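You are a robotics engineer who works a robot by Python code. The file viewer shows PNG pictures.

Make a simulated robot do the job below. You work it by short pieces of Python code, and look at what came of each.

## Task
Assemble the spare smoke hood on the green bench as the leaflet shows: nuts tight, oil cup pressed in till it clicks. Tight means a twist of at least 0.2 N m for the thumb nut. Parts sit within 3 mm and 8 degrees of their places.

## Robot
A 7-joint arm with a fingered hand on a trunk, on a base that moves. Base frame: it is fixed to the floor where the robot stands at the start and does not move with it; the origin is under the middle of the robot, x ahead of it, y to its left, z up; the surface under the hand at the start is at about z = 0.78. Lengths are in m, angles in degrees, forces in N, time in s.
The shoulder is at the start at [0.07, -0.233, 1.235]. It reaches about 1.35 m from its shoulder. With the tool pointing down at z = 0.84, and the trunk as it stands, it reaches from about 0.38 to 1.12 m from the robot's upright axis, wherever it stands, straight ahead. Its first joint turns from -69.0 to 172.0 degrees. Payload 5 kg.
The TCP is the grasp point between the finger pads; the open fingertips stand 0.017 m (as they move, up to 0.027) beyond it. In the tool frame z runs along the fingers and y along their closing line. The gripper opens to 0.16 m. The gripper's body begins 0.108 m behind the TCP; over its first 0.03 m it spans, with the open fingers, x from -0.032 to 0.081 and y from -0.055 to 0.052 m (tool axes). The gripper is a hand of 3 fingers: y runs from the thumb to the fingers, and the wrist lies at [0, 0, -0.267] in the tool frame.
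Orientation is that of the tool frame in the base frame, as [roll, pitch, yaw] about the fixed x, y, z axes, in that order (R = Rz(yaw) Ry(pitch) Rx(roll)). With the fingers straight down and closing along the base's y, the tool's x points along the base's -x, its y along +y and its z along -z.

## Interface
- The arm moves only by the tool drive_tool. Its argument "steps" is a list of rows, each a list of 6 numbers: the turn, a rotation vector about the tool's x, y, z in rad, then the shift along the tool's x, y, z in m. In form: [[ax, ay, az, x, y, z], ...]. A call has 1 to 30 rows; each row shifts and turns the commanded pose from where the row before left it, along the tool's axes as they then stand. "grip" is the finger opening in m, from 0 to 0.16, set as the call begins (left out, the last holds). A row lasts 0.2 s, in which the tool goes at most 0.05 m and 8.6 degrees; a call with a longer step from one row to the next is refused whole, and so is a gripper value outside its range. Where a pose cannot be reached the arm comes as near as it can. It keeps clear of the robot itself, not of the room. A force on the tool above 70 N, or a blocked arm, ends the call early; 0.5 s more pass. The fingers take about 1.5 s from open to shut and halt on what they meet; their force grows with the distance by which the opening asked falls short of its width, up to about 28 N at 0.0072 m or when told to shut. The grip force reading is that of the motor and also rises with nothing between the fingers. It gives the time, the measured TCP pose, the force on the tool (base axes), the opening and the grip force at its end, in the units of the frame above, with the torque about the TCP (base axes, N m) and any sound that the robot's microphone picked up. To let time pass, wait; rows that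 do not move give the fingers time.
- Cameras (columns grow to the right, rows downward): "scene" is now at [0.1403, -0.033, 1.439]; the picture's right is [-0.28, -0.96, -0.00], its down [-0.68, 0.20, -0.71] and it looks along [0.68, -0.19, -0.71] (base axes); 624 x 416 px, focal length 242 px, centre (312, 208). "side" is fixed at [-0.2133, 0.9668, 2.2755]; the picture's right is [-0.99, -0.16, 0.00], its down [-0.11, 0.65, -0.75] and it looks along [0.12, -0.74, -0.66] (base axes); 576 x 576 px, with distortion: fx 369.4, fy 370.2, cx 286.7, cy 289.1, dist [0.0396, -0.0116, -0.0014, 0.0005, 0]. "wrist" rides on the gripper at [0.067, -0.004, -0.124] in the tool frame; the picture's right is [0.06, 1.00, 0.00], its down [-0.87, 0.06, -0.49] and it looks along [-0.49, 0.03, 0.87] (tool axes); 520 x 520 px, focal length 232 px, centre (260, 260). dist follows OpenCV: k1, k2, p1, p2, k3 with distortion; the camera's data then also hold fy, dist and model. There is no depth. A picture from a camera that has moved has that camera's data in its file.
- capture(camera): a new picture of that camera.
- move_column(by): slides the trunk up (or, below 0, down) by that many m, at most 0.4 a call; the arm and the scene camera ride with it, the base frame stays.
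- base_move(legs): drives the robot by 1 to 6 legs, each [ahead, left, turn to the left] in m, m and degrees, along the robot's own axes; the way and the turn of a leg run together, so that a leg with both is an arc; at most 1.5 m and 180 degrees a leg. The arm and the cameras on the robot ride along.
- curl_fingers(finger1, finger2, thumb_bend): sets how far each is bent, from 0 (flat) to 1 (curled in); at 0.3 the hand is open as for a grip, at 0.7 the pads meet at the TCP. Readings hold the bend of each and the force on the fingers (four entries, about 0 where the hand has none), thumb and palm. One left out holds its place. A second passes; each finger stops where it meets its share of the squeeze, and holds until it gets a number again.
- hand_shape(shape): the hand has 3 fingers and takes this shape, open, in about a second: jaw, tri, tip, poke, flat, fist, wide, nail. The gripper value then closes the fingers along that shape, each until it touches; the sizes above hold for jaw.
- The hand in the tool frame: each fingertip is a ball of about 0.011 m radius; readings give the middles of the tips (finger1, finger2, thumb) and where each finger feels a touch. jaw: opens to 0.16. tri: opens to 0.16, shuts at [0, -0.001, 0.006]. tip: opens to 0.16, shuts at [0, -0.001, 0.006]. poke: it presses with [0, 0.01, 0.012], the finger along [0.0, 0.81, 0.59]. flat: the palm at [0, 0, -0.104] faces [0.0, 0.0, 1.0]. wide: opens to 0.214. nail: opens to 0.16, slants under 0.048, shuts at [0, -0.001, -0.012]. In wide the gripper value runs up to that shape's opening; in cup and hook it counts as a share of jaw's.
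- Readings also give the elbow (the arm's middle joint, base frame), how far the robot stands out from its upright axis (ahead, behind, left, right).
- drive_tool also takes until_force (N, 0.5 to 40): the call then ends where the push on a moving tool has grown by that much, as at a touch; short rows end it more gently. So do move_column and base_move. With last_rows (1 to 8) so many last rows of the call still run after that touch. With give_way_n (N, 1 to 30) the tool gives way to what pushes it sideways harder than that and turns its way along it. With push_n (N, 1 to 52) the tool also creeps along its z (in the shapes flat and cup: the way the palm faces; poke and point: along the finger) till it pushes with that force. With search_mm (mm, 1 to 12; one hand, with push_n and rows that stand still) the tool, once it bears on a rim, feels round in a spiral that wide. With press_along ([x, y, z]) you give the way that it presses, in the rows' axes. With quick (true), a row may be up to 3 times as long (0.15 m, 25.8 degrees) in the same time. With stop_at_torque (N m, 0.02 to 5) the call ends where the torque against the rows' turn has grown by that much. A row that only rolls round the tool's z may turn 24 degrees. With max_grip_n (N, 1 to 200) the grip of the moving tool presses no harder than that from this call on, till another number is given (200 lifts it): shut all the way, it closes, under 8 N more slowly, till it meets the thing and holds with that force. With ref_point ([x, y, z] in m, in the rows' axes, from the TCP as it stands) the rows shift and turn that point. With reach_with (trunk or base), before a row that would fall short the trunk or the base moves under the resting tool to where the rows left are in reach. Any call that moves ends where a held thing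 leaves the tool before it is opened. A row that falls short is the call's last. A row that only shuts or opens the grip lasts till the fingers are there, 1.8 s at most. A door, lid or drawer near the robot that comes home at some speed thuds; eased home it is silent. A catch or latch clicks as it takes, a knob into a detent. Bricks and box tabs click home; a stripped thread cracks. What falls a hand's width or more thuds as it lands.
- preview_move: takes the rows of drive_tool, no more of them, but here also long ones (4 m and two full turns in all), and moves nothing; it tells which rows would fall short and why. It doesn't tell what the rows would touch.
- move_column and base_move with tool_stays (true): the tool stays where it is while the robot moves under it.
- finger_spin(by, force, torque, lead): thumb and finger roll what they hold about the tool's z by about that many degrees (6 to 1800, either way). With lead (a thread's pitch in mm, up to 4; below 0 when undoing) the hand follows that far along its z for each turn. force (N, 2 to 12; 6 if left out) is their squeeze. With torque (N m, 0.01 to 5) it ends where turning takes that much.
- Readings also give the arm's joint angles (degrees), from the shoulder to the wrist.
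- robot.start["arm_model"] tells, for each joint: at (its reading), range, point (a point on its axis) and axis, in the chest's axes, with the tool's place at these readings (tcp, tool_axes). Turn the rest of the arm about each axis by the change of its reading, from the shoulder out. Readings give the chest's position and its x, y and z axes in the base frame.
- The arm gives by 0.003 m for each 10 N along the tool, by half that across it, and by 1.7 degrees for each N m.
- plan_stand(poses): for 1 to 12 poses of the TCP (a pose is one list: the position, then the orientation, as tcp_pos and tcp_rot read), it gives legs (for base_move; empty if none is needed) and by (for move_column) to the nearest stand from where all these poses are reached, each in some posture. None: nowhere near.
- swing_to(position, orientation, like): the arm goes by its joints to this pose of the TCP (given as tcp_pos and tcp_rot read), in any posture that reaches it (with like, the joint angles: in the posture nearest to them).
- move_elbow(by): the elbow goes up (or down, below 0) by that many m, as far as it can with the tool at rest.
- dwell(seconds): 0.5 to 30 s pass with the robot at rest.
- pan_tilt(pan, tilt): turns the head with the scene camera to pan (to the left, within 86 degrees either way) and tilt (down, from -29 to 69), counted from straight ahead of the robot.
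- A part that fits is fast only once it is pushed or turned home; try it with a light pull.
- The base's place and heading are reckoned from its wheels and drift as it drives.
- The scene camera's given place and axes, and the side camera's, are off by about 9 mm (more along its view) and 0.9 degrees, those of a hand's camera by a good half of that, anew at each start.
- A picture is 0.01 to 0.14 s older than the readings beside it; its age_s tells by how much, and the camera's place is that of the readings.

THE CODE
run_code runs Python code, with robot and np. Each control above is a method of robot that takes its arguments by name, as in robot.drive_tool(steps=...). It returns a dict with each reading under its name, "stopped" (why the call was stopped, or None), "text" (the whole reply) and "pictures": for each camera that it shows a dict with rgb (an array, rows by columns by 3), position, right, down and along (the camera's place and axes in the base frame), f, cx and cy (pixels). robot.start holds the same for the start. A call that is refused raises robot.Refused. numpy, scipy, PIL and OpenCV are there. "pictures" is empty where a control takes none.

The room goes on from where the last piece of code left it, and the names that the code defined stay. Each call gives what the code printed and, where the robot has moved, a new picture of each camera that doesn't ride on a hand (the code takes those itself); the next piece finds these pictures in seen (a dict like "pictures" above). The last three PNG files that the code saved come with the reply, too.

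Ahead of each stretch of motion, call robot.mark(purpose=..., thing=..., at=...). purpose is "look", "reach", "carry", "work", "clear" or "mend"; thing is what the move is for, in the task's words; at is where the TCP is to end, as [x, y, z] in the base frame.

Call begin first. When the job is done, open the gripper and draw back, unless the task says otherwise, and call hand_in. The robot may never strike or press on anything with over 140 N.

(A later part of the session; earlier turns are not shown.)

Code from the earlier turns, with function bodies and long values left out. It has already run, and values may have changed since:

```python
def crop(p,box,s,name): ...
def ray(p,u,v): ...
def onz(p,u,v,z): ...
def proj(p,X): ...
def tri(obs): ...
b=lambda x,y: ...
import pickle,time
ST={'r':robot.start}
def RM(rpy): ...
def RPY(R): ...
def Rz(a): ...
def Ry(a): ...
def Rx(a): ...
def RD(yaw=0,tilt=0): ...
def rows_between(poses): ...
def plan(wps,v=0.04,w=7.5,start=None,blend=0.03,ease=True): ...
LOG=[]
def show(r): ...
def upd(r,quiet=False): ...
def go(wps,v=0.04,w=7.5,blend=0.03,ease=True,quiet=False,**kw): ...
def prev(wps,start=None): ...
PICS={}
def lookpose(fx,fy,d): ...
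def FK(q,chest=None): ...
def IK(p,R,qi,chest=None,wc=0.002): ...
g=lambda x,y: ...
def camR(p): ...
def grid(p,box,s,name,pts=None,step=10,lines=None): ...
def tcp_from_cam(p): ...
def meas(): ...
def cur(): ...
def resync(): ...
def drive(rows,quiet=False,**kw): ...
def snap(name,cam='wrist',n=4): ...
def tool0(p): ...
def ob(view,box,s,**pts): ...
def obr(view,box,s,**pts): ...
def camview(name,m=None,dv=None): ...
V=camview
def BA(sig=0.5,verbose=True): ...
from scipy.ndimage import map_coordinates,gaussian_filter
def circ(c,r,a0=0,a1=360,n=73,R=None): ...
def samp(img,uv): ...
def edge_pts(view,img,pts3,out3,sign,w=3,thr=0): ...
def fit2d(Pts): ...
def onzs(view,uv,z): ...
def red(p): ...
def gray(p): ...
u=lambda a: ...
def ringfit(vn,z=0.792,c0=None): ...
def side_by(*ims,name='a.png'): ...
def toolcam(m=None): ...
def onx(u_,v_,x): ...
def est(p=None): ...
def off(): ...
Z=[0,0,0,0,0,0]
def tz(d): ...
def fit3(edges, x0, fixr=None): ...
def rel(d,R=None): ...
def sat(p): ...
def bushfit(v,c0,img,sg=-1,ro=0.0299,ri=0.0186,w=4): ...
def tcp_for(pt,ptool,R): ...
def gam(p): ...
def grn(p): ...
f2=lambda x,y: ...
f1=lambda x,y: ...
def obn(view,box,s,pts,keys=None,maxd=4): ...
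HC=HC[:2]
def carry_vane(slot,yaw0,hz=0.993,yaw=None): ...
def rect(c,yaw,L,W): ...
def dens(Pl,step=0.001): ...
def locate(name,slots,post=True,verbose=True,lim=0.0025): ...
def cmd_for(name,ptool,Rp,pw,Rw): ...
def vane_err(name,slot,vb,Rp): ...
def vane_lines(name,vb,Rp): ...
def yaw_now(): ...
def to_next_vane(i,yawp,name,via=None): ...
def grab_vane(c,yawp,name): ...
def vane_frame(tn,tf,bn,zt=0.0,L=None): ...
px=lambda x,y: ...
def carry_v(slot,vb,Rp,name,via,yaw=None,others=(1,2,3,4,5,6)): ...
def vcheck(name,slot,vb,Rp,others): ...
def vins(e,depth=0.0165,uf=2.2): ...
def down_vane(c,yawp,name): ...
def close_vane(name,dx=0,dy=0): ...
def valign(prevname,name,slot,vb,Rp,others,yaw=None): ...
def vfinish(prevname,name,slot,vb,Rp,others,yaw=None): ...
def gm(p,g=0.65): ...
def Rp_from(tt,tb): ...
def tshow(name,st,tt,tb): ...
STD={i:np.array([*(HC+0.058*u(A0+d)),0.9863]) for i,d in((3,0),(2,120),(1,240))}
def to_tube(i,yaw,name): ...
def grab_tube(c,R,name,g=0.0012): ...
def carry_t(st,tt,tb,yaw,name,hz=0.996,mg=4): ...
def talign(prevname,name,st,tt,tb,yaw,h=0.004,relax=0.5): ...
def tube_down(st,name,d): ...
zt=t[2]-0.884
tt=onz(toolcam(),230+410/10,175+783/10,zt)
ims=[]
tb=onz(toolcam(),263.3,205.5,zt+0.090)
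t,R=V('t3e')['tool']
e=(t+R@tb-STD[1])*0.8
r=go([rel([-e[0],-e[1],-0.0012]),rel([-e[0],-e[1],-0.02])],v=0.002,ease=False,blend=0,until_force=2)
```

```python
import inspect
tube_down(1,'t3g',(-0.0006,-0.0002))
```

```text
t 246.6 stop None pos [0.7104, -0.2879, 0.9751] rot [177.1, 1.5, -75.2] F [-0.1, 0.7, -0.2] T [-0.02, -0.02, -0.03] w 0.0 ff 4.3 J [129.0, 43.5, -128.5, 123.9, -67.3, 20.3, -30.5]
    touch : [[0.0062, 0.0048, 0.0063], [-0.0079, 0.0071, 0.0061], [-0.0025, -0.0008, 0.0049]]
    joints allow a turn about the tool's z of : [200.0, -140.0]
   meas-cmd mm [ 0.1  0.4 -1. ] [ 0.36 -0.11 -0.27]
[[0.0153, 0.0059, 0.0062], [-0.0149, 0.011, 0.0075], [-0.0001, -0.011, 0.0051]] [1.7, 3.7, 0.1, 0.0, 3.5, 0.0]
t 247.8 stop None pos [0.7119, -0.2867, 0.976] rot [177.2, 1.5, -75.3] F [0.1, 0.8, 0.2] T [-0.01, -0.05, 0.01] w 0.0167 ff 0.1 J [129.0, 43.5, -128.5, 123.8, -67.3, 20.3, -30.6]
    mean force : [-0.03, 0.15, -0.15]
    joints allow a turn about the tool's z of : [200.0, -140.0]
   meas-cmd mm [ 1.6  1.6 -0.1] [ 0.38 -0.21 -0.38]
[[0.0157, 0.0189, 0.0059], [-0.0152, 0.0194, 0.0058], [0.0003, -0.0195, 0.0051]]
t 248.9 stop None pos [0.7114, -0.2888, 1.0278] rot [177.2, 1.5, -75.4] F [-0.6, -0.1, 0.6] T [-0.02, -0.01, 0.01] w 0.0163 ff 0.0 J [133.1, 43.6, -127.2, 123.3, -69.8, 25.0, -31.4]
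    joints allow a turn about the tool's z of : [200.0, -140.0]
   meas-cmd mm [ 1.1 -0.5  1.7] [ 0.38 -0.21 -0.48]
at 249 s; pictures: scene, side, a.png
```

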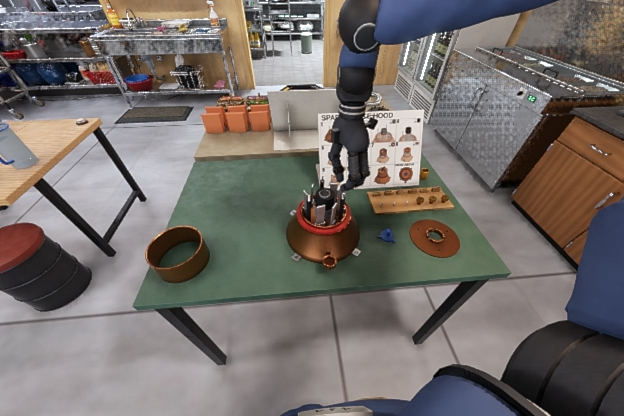

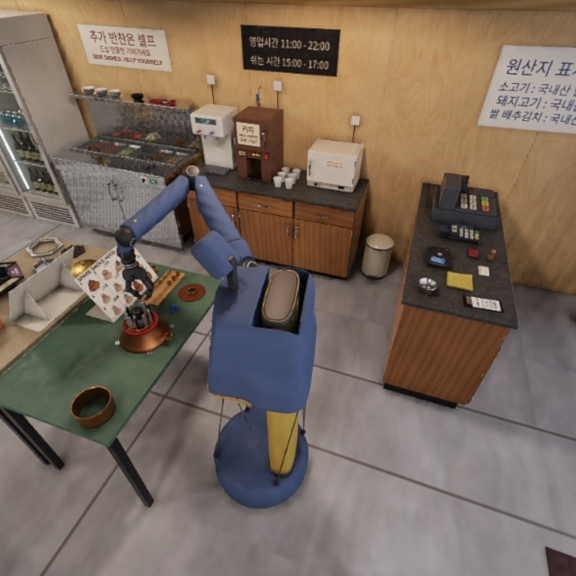

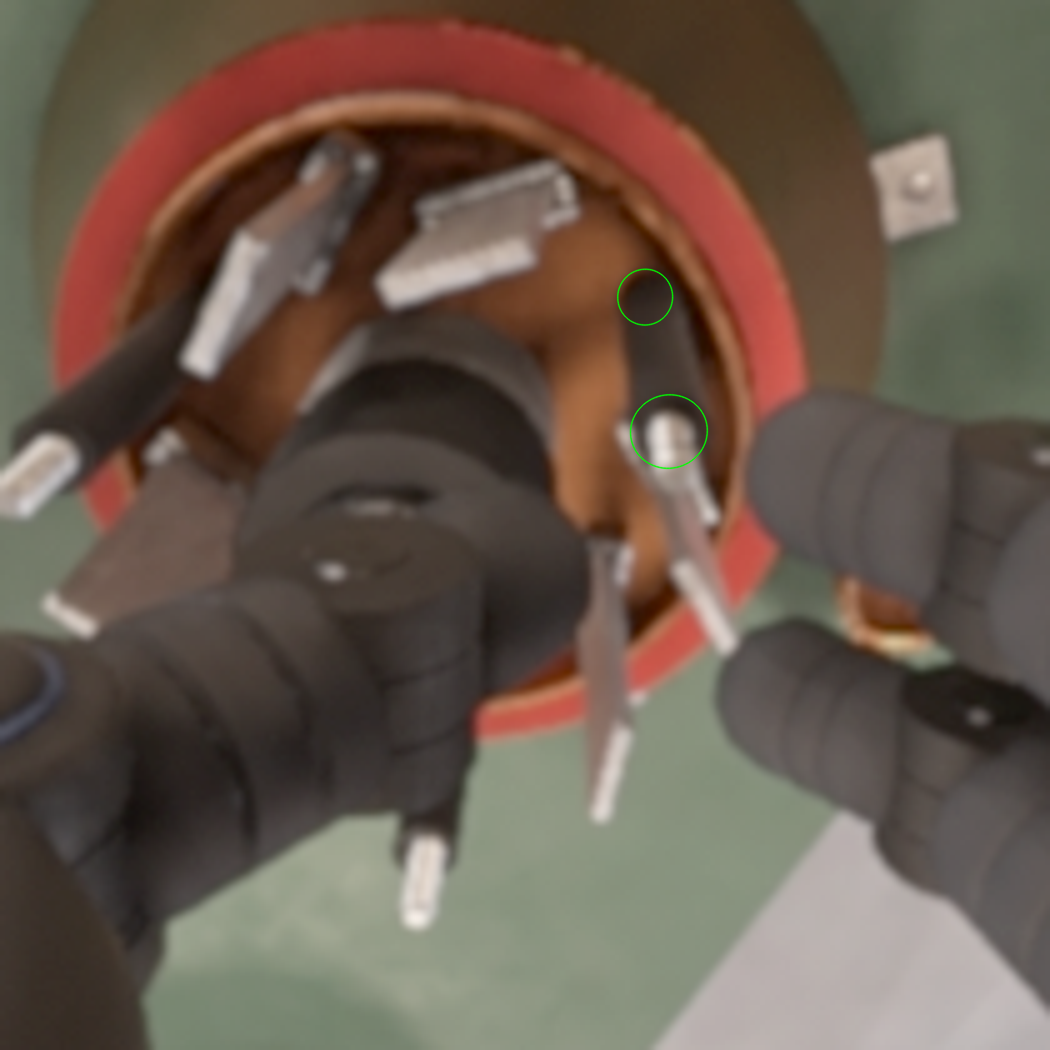

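```python
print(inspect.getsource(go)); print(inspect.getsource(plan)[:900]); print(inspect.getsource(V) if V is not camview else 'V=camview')
print(list(PICS.keys()))
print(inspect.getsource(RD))
s=snap('s_sl','scene'); sd=snap('sd_sl','side')
a=grid(s,(130,210,230,300),8,None); b=grid(sd,(55,370,135,440),9,None)
side_by(a,b)
print(s['position'],s['along'])
```

```text
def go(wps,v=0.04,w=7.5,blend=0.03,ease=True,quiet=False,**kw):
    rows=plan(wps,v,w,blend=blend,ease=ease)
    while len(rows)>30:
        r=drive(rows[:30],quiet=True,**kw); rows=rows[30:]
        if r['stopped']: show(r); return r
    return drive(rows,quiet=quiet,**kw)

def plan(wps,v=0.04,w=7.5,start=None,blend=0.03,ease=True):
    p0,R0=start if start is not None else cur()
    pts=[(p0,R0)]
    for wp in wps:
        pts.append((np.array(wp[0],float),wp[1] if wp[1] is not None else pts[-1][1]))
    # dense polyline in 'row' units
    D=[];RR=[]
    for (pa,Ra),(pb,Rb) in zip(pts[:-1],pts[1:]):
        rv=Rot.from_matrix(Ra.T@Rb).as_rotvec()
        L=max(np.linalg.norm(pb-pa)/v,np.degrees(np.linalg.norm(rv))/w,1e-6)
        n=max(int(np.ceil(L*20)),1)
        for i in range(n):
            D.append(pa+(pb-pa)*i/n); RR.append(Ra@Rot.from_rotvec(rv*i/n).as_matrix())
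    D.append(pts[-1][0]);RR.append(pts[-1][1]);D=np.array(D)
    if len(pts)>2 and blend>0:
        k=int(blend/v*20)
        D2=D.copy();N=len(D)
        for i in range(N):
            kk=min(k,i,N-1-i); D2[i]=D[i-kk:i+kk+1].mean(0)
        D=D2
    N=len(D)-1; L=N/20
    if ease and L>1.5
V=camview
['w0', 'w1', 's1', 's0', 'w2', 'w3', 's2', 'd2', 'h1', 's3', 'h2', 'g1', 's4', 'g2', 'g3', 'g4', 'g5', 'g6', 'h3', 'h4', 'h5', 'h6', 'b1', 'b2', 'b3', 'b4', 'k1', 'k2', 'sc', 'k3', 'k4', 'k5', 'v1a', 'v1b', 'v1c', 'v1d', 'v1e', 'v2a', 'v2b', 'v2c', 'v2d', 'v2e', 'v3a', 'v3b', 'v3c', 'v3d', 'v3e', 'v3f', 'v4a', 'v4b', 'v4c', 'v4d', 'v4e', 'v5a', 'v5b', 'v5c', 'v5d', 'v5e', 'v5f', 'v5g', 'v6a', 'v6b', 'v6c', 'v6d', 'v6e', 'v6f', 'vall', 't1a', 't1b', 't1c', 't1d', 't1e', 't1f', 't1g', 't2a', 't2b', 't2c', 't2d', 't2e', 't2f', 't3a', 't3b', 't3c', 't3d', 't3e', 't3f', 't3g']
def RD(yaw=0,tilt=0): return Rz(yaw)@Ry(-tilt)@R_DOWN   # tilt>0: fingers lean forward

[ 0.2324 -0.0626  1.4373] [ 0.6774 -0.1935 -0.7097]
at 249 s; pictures: a.png
```

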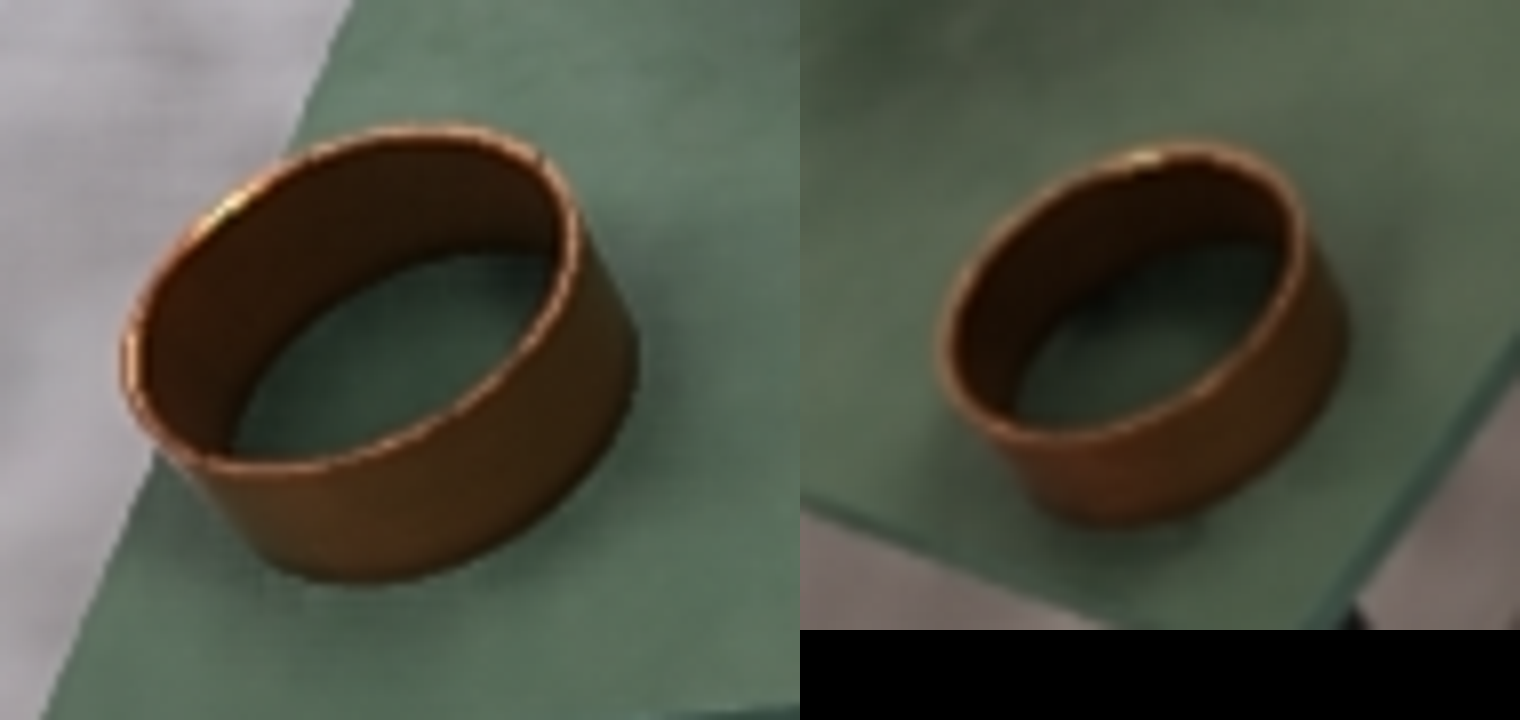

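```python
def px(box,s,pts): return np.array(pts)/s+np.array(box[:2])
es=px((130,210),8,[(131,360),(160,280),(230,207),(320,150),(430,130),(510,143),(562,190),(572,250),(530,340),(460,407),(370,450),(260,468),(190,455),(145,410)])
ed=px((55,370),9,[(945-800,360),(965-800,290),(1040-800,210),(1140-800,158),(1210-800,150),(1280-800,190),(1297-800,250),(1270-800,320),(1200-800,395),(1090-800,437),(1010-800,432),(960-800,400)])
for z in (0.85,0.86,0.87):
    print(z,fit2d(onzs(s,es,z)),fit2d(onzs(sd,ed,z)) )
eb=px((130,210),8,[(638,350),(620,420),(560,495),(470,560),(370,583),(290,575)])
print(fit2d(onzs(s,eb,0.781)))
# hood check for scene bias
a=grid(s,(280,170,380,280),7,None,lines=[proj(s,circ([*HC,0.888],0.0872))]);side_by(a)
for l in LOG:
    if 'fingertips' in l and l.get('opening',l.get('gripper_width',0)) and l.get('opening',l.get('gripper_width',0))>0.1: print(l.get('time'),l['fingertips'])
print(LOG[-1].keys())
```

```text
0.85 (array([0.7553, 0.2115, 0.0759]), np.float64(0.00038416291059995)) (array([0.7609, 0.2234, 0.0767]), np.float64(0.0005550975811497993))
0.86 (array([0.7464, 0.2068, 0.0746]), np.float64(0.00037695395478423016)) (array([0.754 , 0.2286, 0.0761]), np.float64(0.0005530202564197825))
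0.87 (array([0.7375, 0.2021, 0.0733]), np.float64(0.0003697755898136451)) (array([0.7472, 0.2338, 0.0756]), np.float64(0.0005509379248562207))
(array([0.751 , 0.211 , 0.0788]), np.float64(7.244915045811345e-05))
dict_keys(['stopped', 'text', 'time_s', 'tcp_pos', 'tcp_rot', 'wrist_force', 'wrist_torque', 'grip_width', 'finger_force', 'shape', 'bend', 'finger forces', 'fingertips', 'joint angles', 'elbow', "joints allow a turn about the tool's z of", 'trunk travel left (down, up)', 'robot x, y, heading', 'stands out', 'chest position', 'chest axes', 'head pan, tilt'])
at 249 s; pictures: a.png
```

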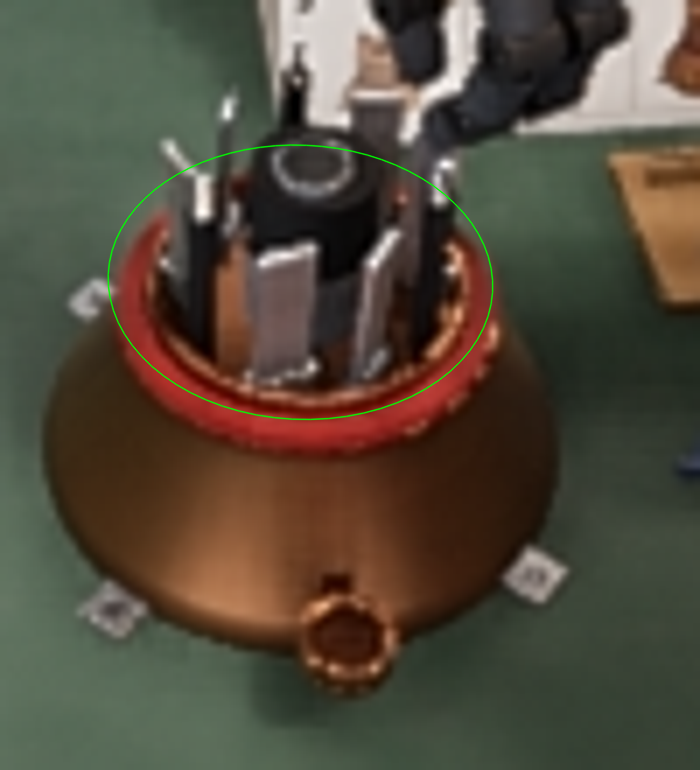

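```python
robot.mark(purpose='reach',thing='copper sleeve',at=[0.76,0.215,0.85])
upd(robot.hand_shape(shape='wide'))
R1=RD(101.7)
go([((0.728,-0.12,1.03),R1),((0.755,0.14,0.97),R1),((0.76,0.215,0.925),R1)],v=0.048,blend=0.06,grip=0.205,max_grip_n=14)
p=snap('sl1');v=V('sl1')
grid(v,(0,0,520,520),2,'a.png',lines=[proj(v,circ([0.76,0.215,0.86],0.079))])
print(p['tips'])
```

```text
t 249.8 stop None pos [0.7112, -0.2886, 1.0276] rot [177.1, 1.4, -75.2] F [-1.0, -0.5, 0.5] T [-0.01, 0.01, -0.02] w 0.1713 ff 0.1 J [133.1, 43.6, -127.2, 123.3, -69.8, 25.1, -31.3]
t 253.1 stop None pos [0.7652, 0.2176, 0.9284] rot [180.0, 0.2, -78.7] F [-0.3, -0.5, 0.2] T [0.02, -0.03, -0.03] w 0.2044 ff 0.0 J [115.2, -5.6, -114.4, 93.2, -61.6, 23.4, -2.1]
    joints allow a turn about the tool's z of : [180.0, -170.0]
   meas-cmd mm [5.2 2.6 3.4] [ 0.2   0.04 -0.4 ]
[[ 0.0145  0.1132 -0.0095]
 [-0.0146  0.1124 -0.0088]
 [-0.0009 -0.1133 -0.0107]]
at 253 s; pictures: scene, side, a.png
```

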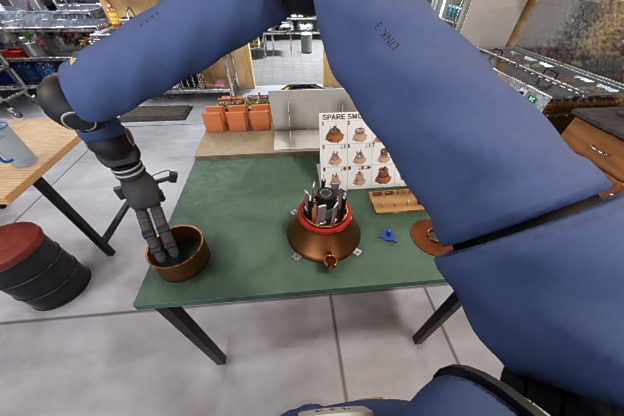

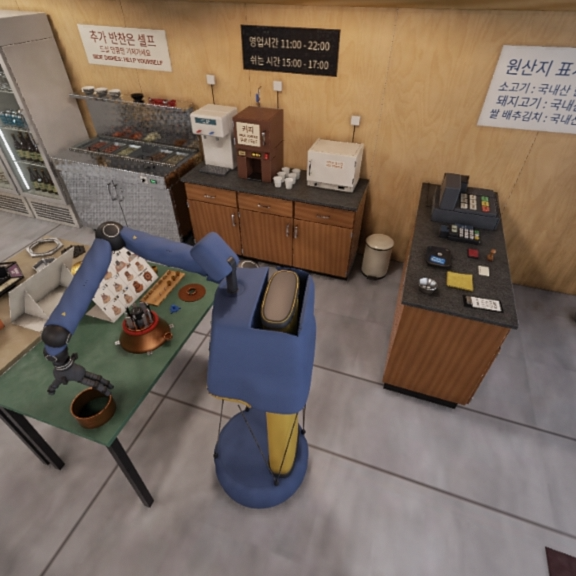

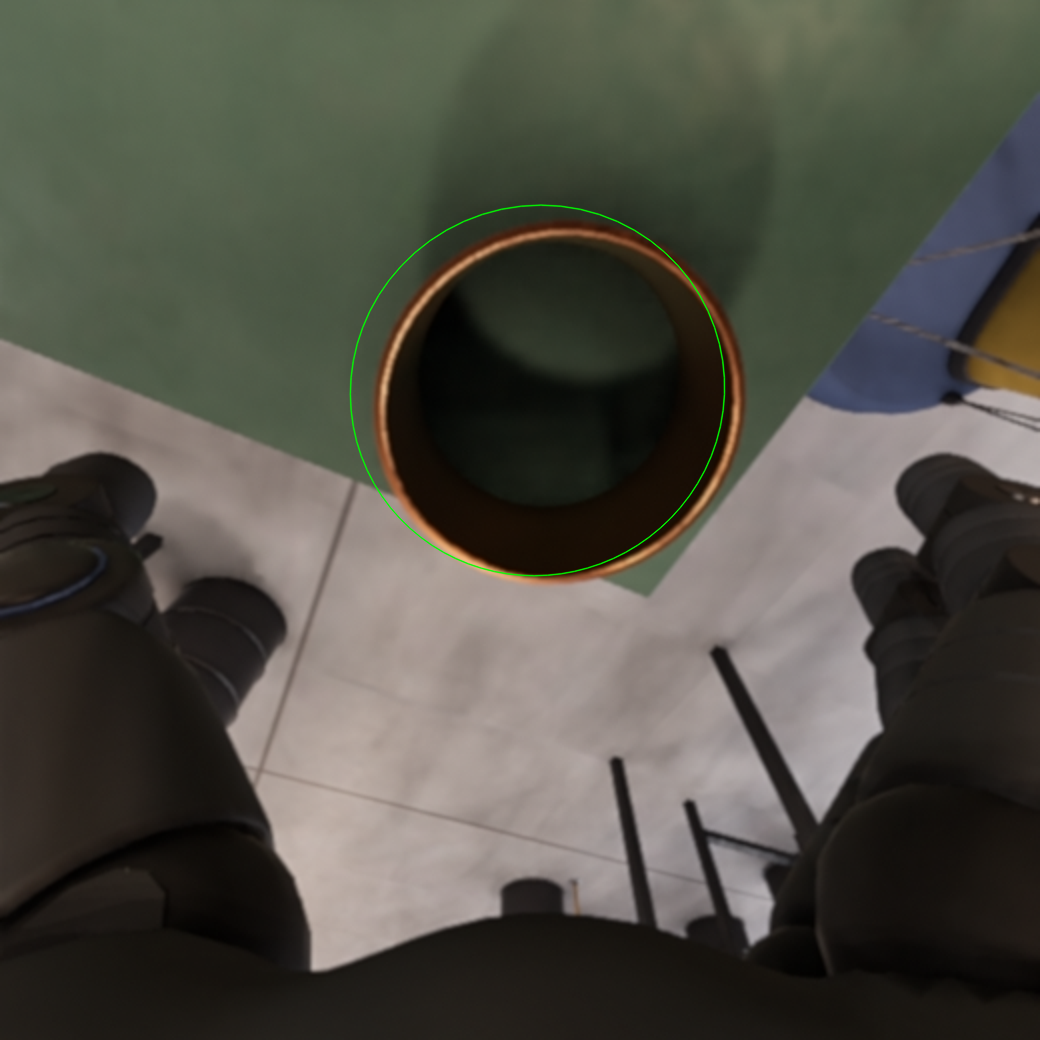

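```python
v=V('sl1');a=v['rgb'].astype(float)
g=gaussian_filter(a.sum(2),0.6)
eb=np.array([(420,380),(440,310),(480,265),(550,242),(620,262),(680,370),(660,445),(610,492),(545,506),(480,490),(435,440)])/2
xb,_=fit2d(onzs(v,eb,0.782));print(xb)
rg=gaussian_filter(a[...,0]-a[...,1],0.7)
E=edge_pts(v,rg,circ([*xb[:2],0.782],xb[2]),circ([*xb[:2],0.782],xb[2]+.003),1,w=4)
xb,e=fit2d(onzs(v,E,0.782));print('foot inner',xb,e)
for z in (0.855,0.86,0.865):
    E=edge_pts(v,g,circ([*xb[:2],z],xb[2]),circ([*xb[:2],z],xb[2]+.003),1,w=4)
    print(z,'top inner',fit2d(onzs(v,E,z)))
    E2=edge_pts(v,rg,circ([*xb[:2],z],xb[2]+.005),circ([*xb[:2],z],xb[2]+.008),-1,w=4)
    print(z,'top outer',fit2d(onzs(v,E2,z)))
vv=dict(v);vv['rgb']=(255*(a/255)**0.55).astype(np.uint8)
grid(vv,(170,95,390,305),5,'a.png',lines=[proj(v,circ([*xb[:2],0.782],xb[2]))],pts=E2)
```

```text
[0.7483 0.2178 0.0754]
foot inner [0.7494 0.217  0.0751] 0.0005725528171351413
0.855 top inner (array([0.7487, 0.2189, 0.0765]), np.float64(0.00033266358077845004))
0.855 top outer (array([0.7487, 0.2192, 0.0816]), np.float64(0.0001852700423199405))
0.86 top inner (array([0.7496, 0.2173, 0.0746]), np.float64(0.00034666620539267057))
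0.86 top outer (array([0.7496, 0.2176, 0.0795]), np.float64(0.00018543549730128117))
0.865 top inner (array([0.7505, 0.2158, 0.0727]), np.float64(0.0003389653477914867))
0.865 top outer (array([0.7504, 0.2161, 0.0775]), np.float64(0.0001590808064117072))
at 253 s; pictures: a.png
```

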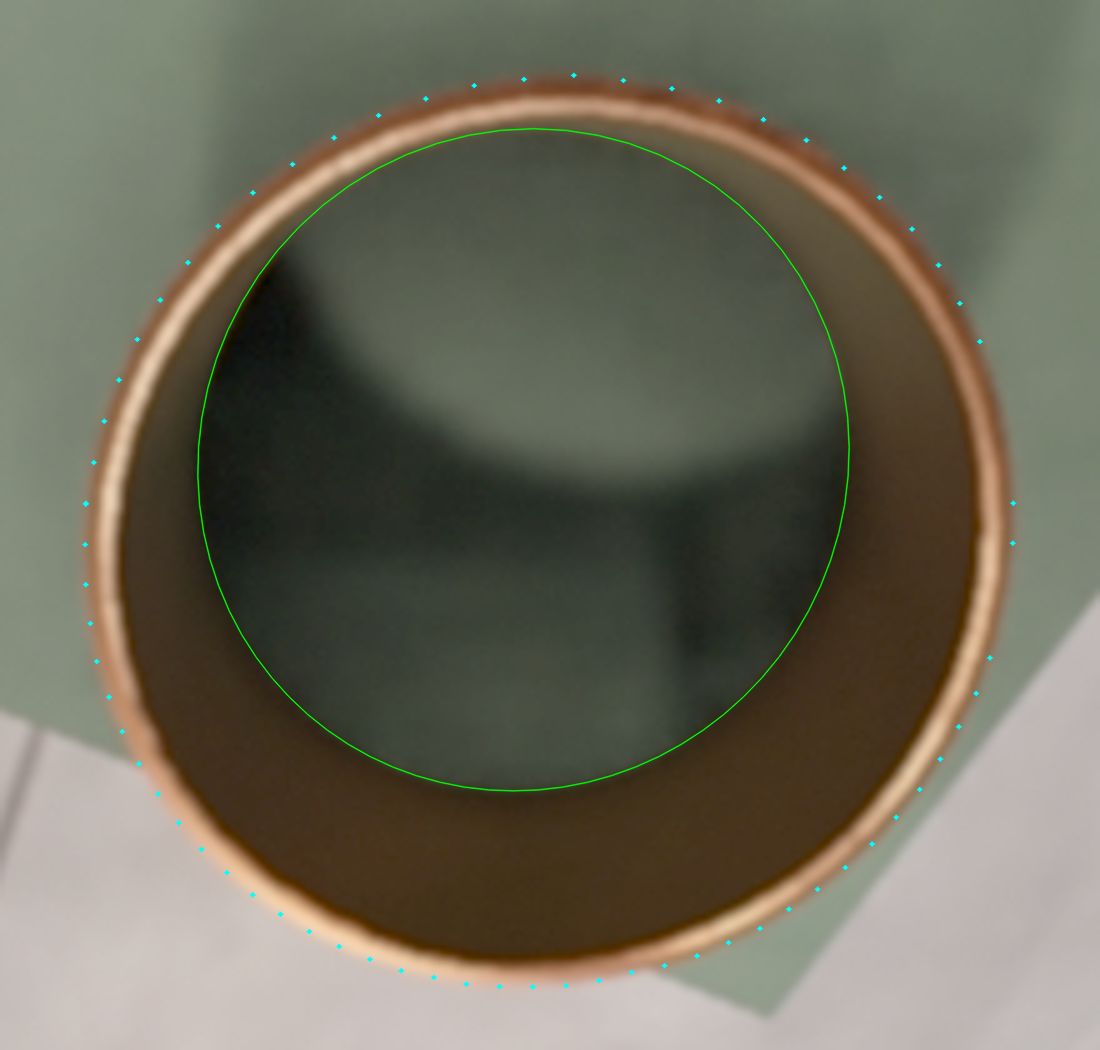

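```python
SLV=np.array([0.7496,0.2174])
o=off();print(o)
robot.mark(purpose='reach',thing='copper sleeve',at=[*SLV,0.85])
t=np.array([*SLV,0.849])-o*0.5
go([((t[0],t[1],0.895),R1),(t,R1)],v=0.03,blend=0.015,grip=0.185)
p=snap('sl2');v=V('sl2');print(v['tool'][0],p['tips'])
grid(v,(0,0,520,520),2,'a.png',lines=[proj(v,circ([*SLV,0.86],0.079))])
```

```text
[0.006  0.0017 0.0034]
t 254.6 stop None pos [0.7504, 0.2188, 0.8489] rot [180.0, 0.2, -78.7] F [1.0, 0.1, -0.1] T [-0.01, 0.02, -0.01] w 0.1754 ff 0.1 J [109.6, -6.7, -116.6, 94.0, -59.7, 17.3, -0.7]
    joints allow a turn about the tool's z of : [180.0, -160.0]
   meas-cmd mm [3.8 2.2 1.6] [ 0.2   0.04 -0.4 ]
[0.7506 0.2183 0.8489] [[ 0.0148  0.0999  0.    ]
 [-0.0154  0.0984  0.0005]
 [ 0.     -0.101   0.0009]]
at 255 s; pictures: scene, side, a.png
```

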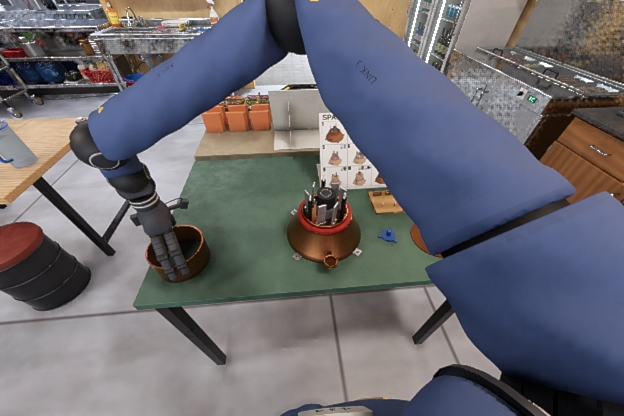

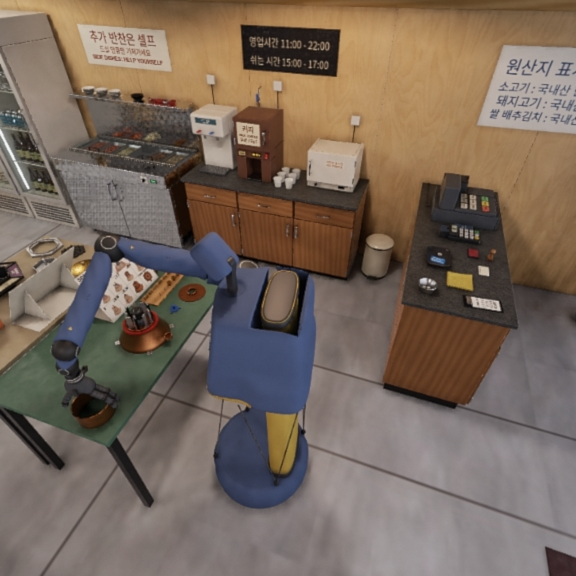

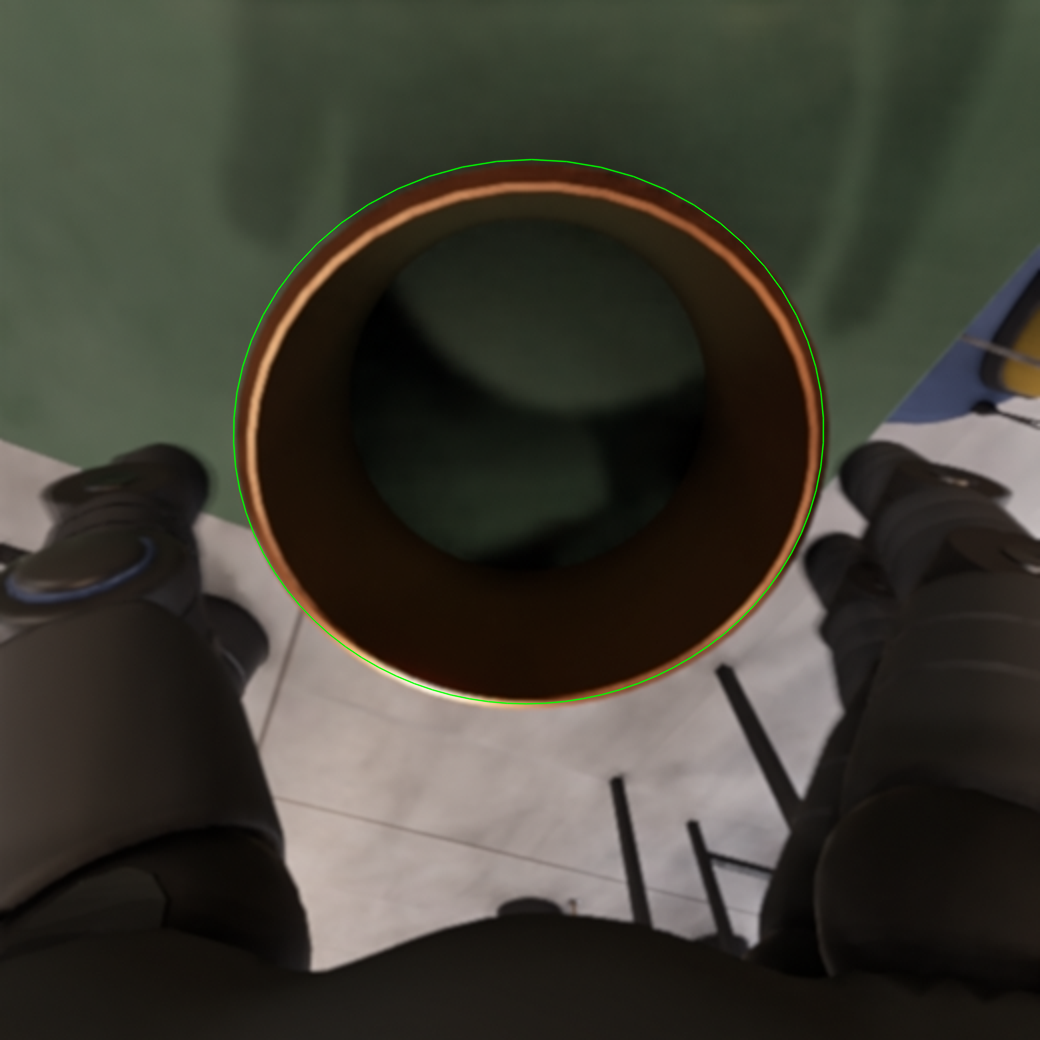

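```python
r=drive([Z],grip=0.14,max_grip_n=16)
print(r['fingertips'],r['finger forces'],r.get('touch'))
if r['grip_width']>0.148:
    robot.mark(purpose='carry',thing='copper sleeve',at=[*HC,0.957])
    r=go([rel([0,0,0.04])],v=0.02)
    print(r['fingertips'],r['finger forces'],r.get('touch'))
p=snap('sl3');v=V('sl3');print(v['tool'][0])
t,R=v['tool']
grid(v,(0,0,520,520),2,'a.png',lines=[proj(v,circ(t+[0,0,0.011],0.079)),proj(v,circ(t+[0,0,0.011-0.078],0.075))])
```

```text
t 256.3 stop None pos [0.7501, 0.2188, 0.8494] rot [-179.6, 0.1, -78.6] F [-2.1, 0.7, 0.3] T [0.06, -0.3, 0.0] w 0.1525 ff 15.6 J [109.7, -6.6, -116.6, 94.3, -59.6, 16.7, -0.5]
    mean force : [-0.64, -0.1, 0.27]
    touch : [[0.0129, 0.0758, -0.0012], [-0.0124, 0.0757, 0.0017], [-0.0001, -0.0797, -0.0103]]
    joints allow a turn about the tool's z of : [180.0, -160.0]
   meas-cmd mm [3.5 2.2 2.1] [ 0.18 -0.37 -0.3 ]
[[0.0154, 0.0843, 0.0074], [-0.0152, 0.083, 0.0058], [-0.0007, -0.0918, 0.0045]] [8.0, 10.2, 0.1, 0.1, 17.2, 0.0] [[0.0129, 0.0758, -0.0012], [-0.0124, 0.0757, 0.0017], [-0.0001, -0.0797, -0.0103]]
t 257.5 stop None pos [0.7513, 0.2181, 0.8904] rot [-180.0, 0.4, -78.5] F [0.5, -0.6, -4.1] T [-0.01, -0.01, -0.01] w 0.1525 ff 16.1 J [112.7, -5.9, -114.9, 94.8, -60.8, 20.0, -0.5]
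    touch : [[0.0137, 0.0749, -0.0021], [-0.0127, 0.0751, 0.0034], [-0.0004, -0.0793, -0.0094]]
    joints allow a turn about the tool's z of : [180.0, -170.0]
   meas-cmd mm [4.7 1.5 3.1] [ 0.39  0.08 -0.2 ]
[[0.0154, 0.0843, 0.0074], [-0.0152, 0.083, 0.0058], [-0.0007, -0.0918, 0.0045]] [7.9, 10.1, 0.0, 0.0, 17.6, 0.1] [[0.0137, 0.0749, -0.0021], [-0.0127, 0.0751, 0.0034], [-0.0004, -0.0793, -0.0094]]
[0.7518 0.218  0.8903]
at 257 s; pictures: scene, side, a.png
```

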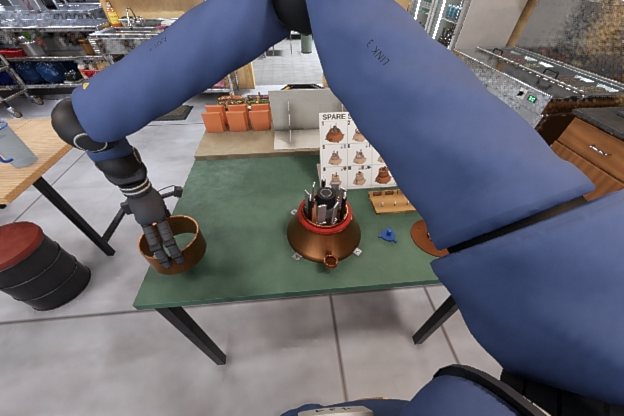

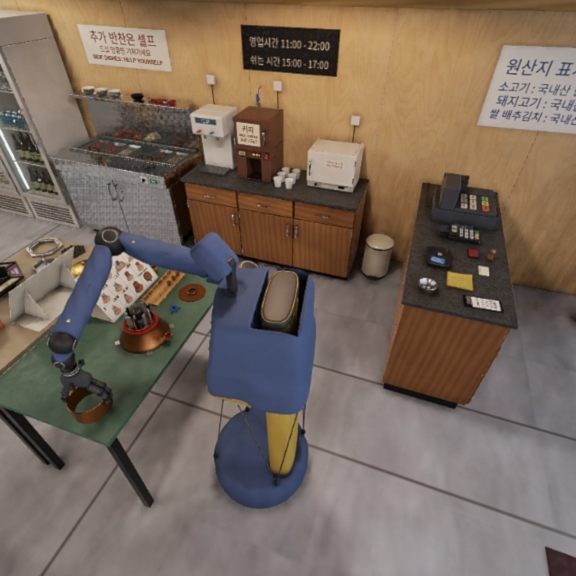

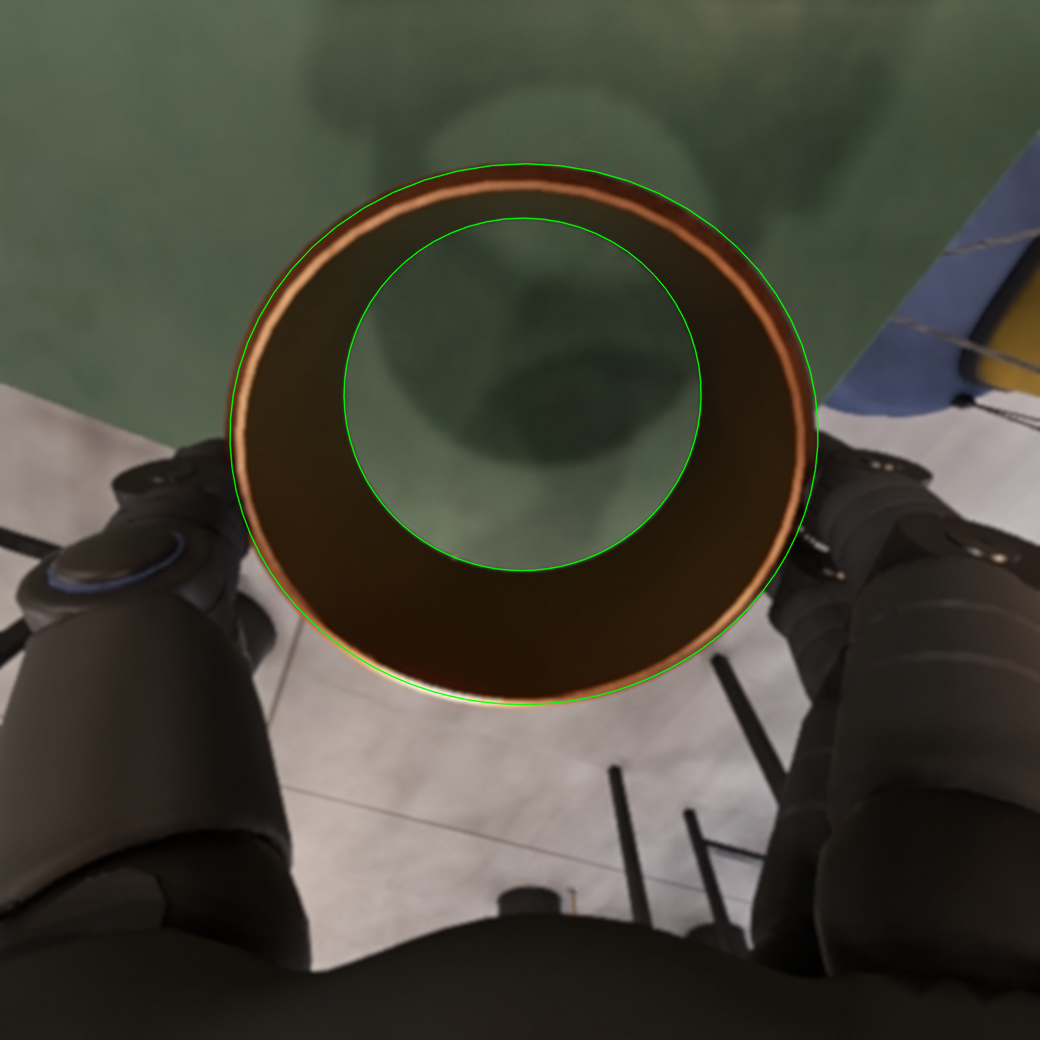

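```python
go([((0.747,0.17,0.96),R1),((0.744,-0.02,1.08),R1),((HC[0],HC[1],1.075),R1)],v=0.036,blend=0.06)
r=ST['r'];print(r['fingertips'],r['finger forces'],r.get('touch'))
p=snap('sl4');v=V('sl4');print(v['tool'][0])
t,R=v['tool']
vv=dict(v);vv['rgb']=(255*(v['rgb']/255)**0.6).astype(np.uint8)
grid(vv,(100,60,420,380),3.2,'a.png',lines=[proj(v,circ(t+[0,0,0.011],0.079)),proj(v,circ(t+[0,0,0.011-0.078],0.075)),proj(v,circ([*HC,0.9655],0.0174)),proj(v,circ([*HC,0.888],0.0872))],pts=[proj(v,[*STD[i],0.9863]) for i in STD])
```

```text
t 261.3 stop None pos [0.7455, -0.2432, 1.0746] rot [179.9, 0.4, -78.4] F [-0.3, 0.6, -4.6] T [0.05, -0.01, -0.02] w 0.1525 ff 16.0 J [134.1, 38.7, -123.3, 119.5, -70.6, 27.2, -26.0]
    touch : [[0.0128, 0.075, -0.0012], [-0.0129, 0.0738, 0.0033], [0.0, -0.0802, -0.0087]]
    joints allow a turn about the tool's z of : [200.0, -150.0]
   meas-cmd mm [ 1.4  1.2 -0.4] [ 0.37  0.18 -0.1 ]
[[0.0154, 0.0843, 0.0074], [-0.0143, 0.0818, 0.0065], [-0.0002, -0.0935, 0.0042]] [6.7, 10.3, 0.0, 0.0, 16.0, 0.0] [[0.0128, 0.075, -0.0012], [-0.0129, 0.0738, 0.0033], [0.0, -0.0802, -0.0087]]
[ 0.7458 -0.2431  1.0746]
Traceback (most recent call last):
  File "code108", line 6, in <module>
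    grid(vv,(100,60,420,380),3.2,'a.png',lines=[proj(v,circ(t+[0,0,0.011],0.079)),proj(v,circ(t+[0,0,0.011-0.078],0.075)),proj(v,circ([*HC,0.9655],0.0174)),proj(v,circ([*HC,0.888],0.0872))],pts=[proj(v,[*STD[i],0.9863]) for i in STD])
                                                                                                                                                                                                   ~~~~^^^^^^^^^^^^^^^^^^^^
  File "code2", line 13, in proj
    X=np.atleast_2d(X)-np.array(p['position'])
      ~~~~~~~~~~~~~~~~^~~~~~~~~~~~~~~~~~~~~~~~
ValueError: operands could not be broadcast together with shapes (1,4) (3,)
at 261 s; pictures: scene, side
```

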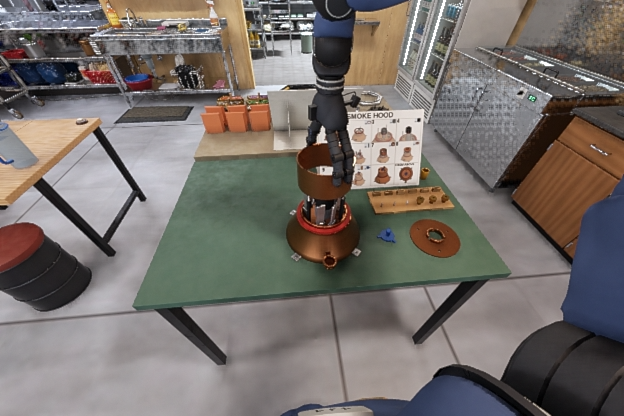

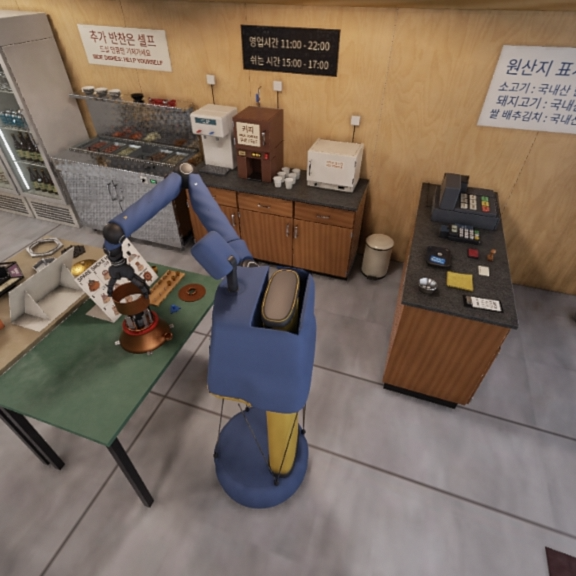

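```python
print(STD)
def brt(v,g=0.6):
    vv=dict(v);vv['rgb']=(255*(v['rgb']/255)**g).astype(np.uint8);return vv
grid(brt(v),(100,60,420,380),3.2,'a.png',lines=[proj(v,circ(t+[0,0,0.011],0.079)),proj(v,circ(t+[0,0,0.011-0.078],0.075)),proj(v,circ([*HC,0.9655],0.0174)),proj(v,circ([*HC,0.888],0.0872))],pts=[proj(v,[*STD[i][:2],0.9863]) for i in STD]);
```

```text
{3: array([ 0.8012, -0.2548,  0.9863]), 2: array([ 0.7246, -0.1898,  0.9863]), 1: array([ 0.7066, -0.2886,  0.9863])}
at 261 s; pictures: a.png
```

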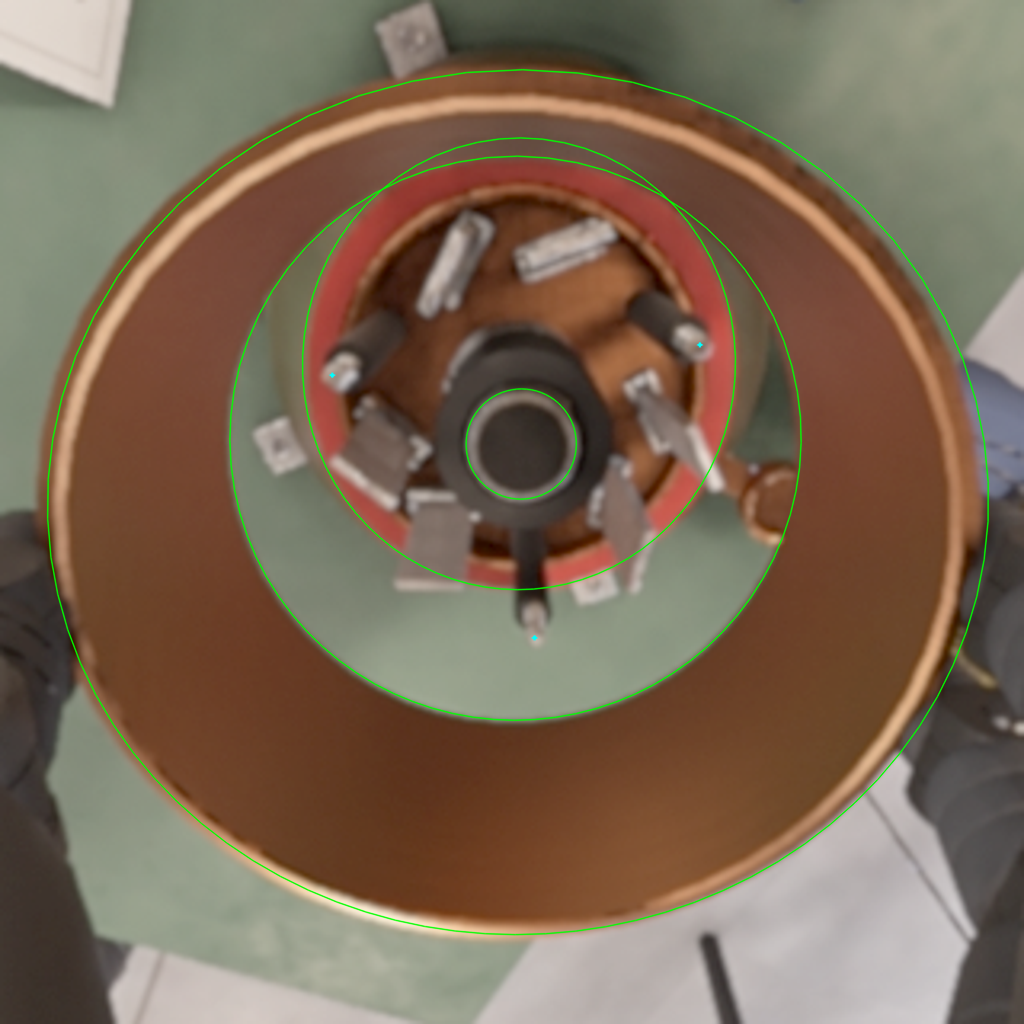

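```python
d=np.array([*HC,0.971])-t
c=cur()[0]
r=go([(c+[d[0],d[1],-0.015],None),(c+d,None)],v=0.018,blend=0.008)
p=snap('sl5');v=V('sl5');t,R=v['tool'];print(t,r['fingertips'],r.get('touch'))
grid(brt(v,0.5),(100,60,420,380),3.2,'a.png',lines=[proj(v,circ(t+[0,0,0.011-0.078],0.075)),proj(v,circ([*HC,0.9655],0.0174))],pts=[proj(v,STD[i]) for i in STD]);
```

```text
t 263.4 stop None pos [0.7443, -0.2459, 0.9689] rot [-180.0, 0.4, -78.5] F [0.4, -0.3, -3.6] T [-0.03, 0.01, 0.01] w 0.1525 ff 16.8 J [126.3, 38.8, -126.0, 121.4, -65.9, 17.5, -24.1]
    touch : [[0.0128, 0.0746, -0.0004], [-0.0132, 0.0734, 0.0032], [0.0008, -0.0815, -0.009]]
    joints allow a turn about the tool's z of : [200.0, -150.0]
   meas-cmd mm [ 1.9 -0.2 -2.5] [ 0.39  0.08 -0.2 ]
[ 0.7448 -0.2458  0.9694] [[0.0142, 0.0833, 0.007], [-0.0154, 0.0808, 0.0068], [-0.0002, -0.0935, 0.0042]] [[0.0128, 0.0746, -0.0004], [-0.0132, 0.0734, 0.0032], [0.0008, -0.0815, -0.009]]
at 263 s; pictures: scene, side, a.png
```

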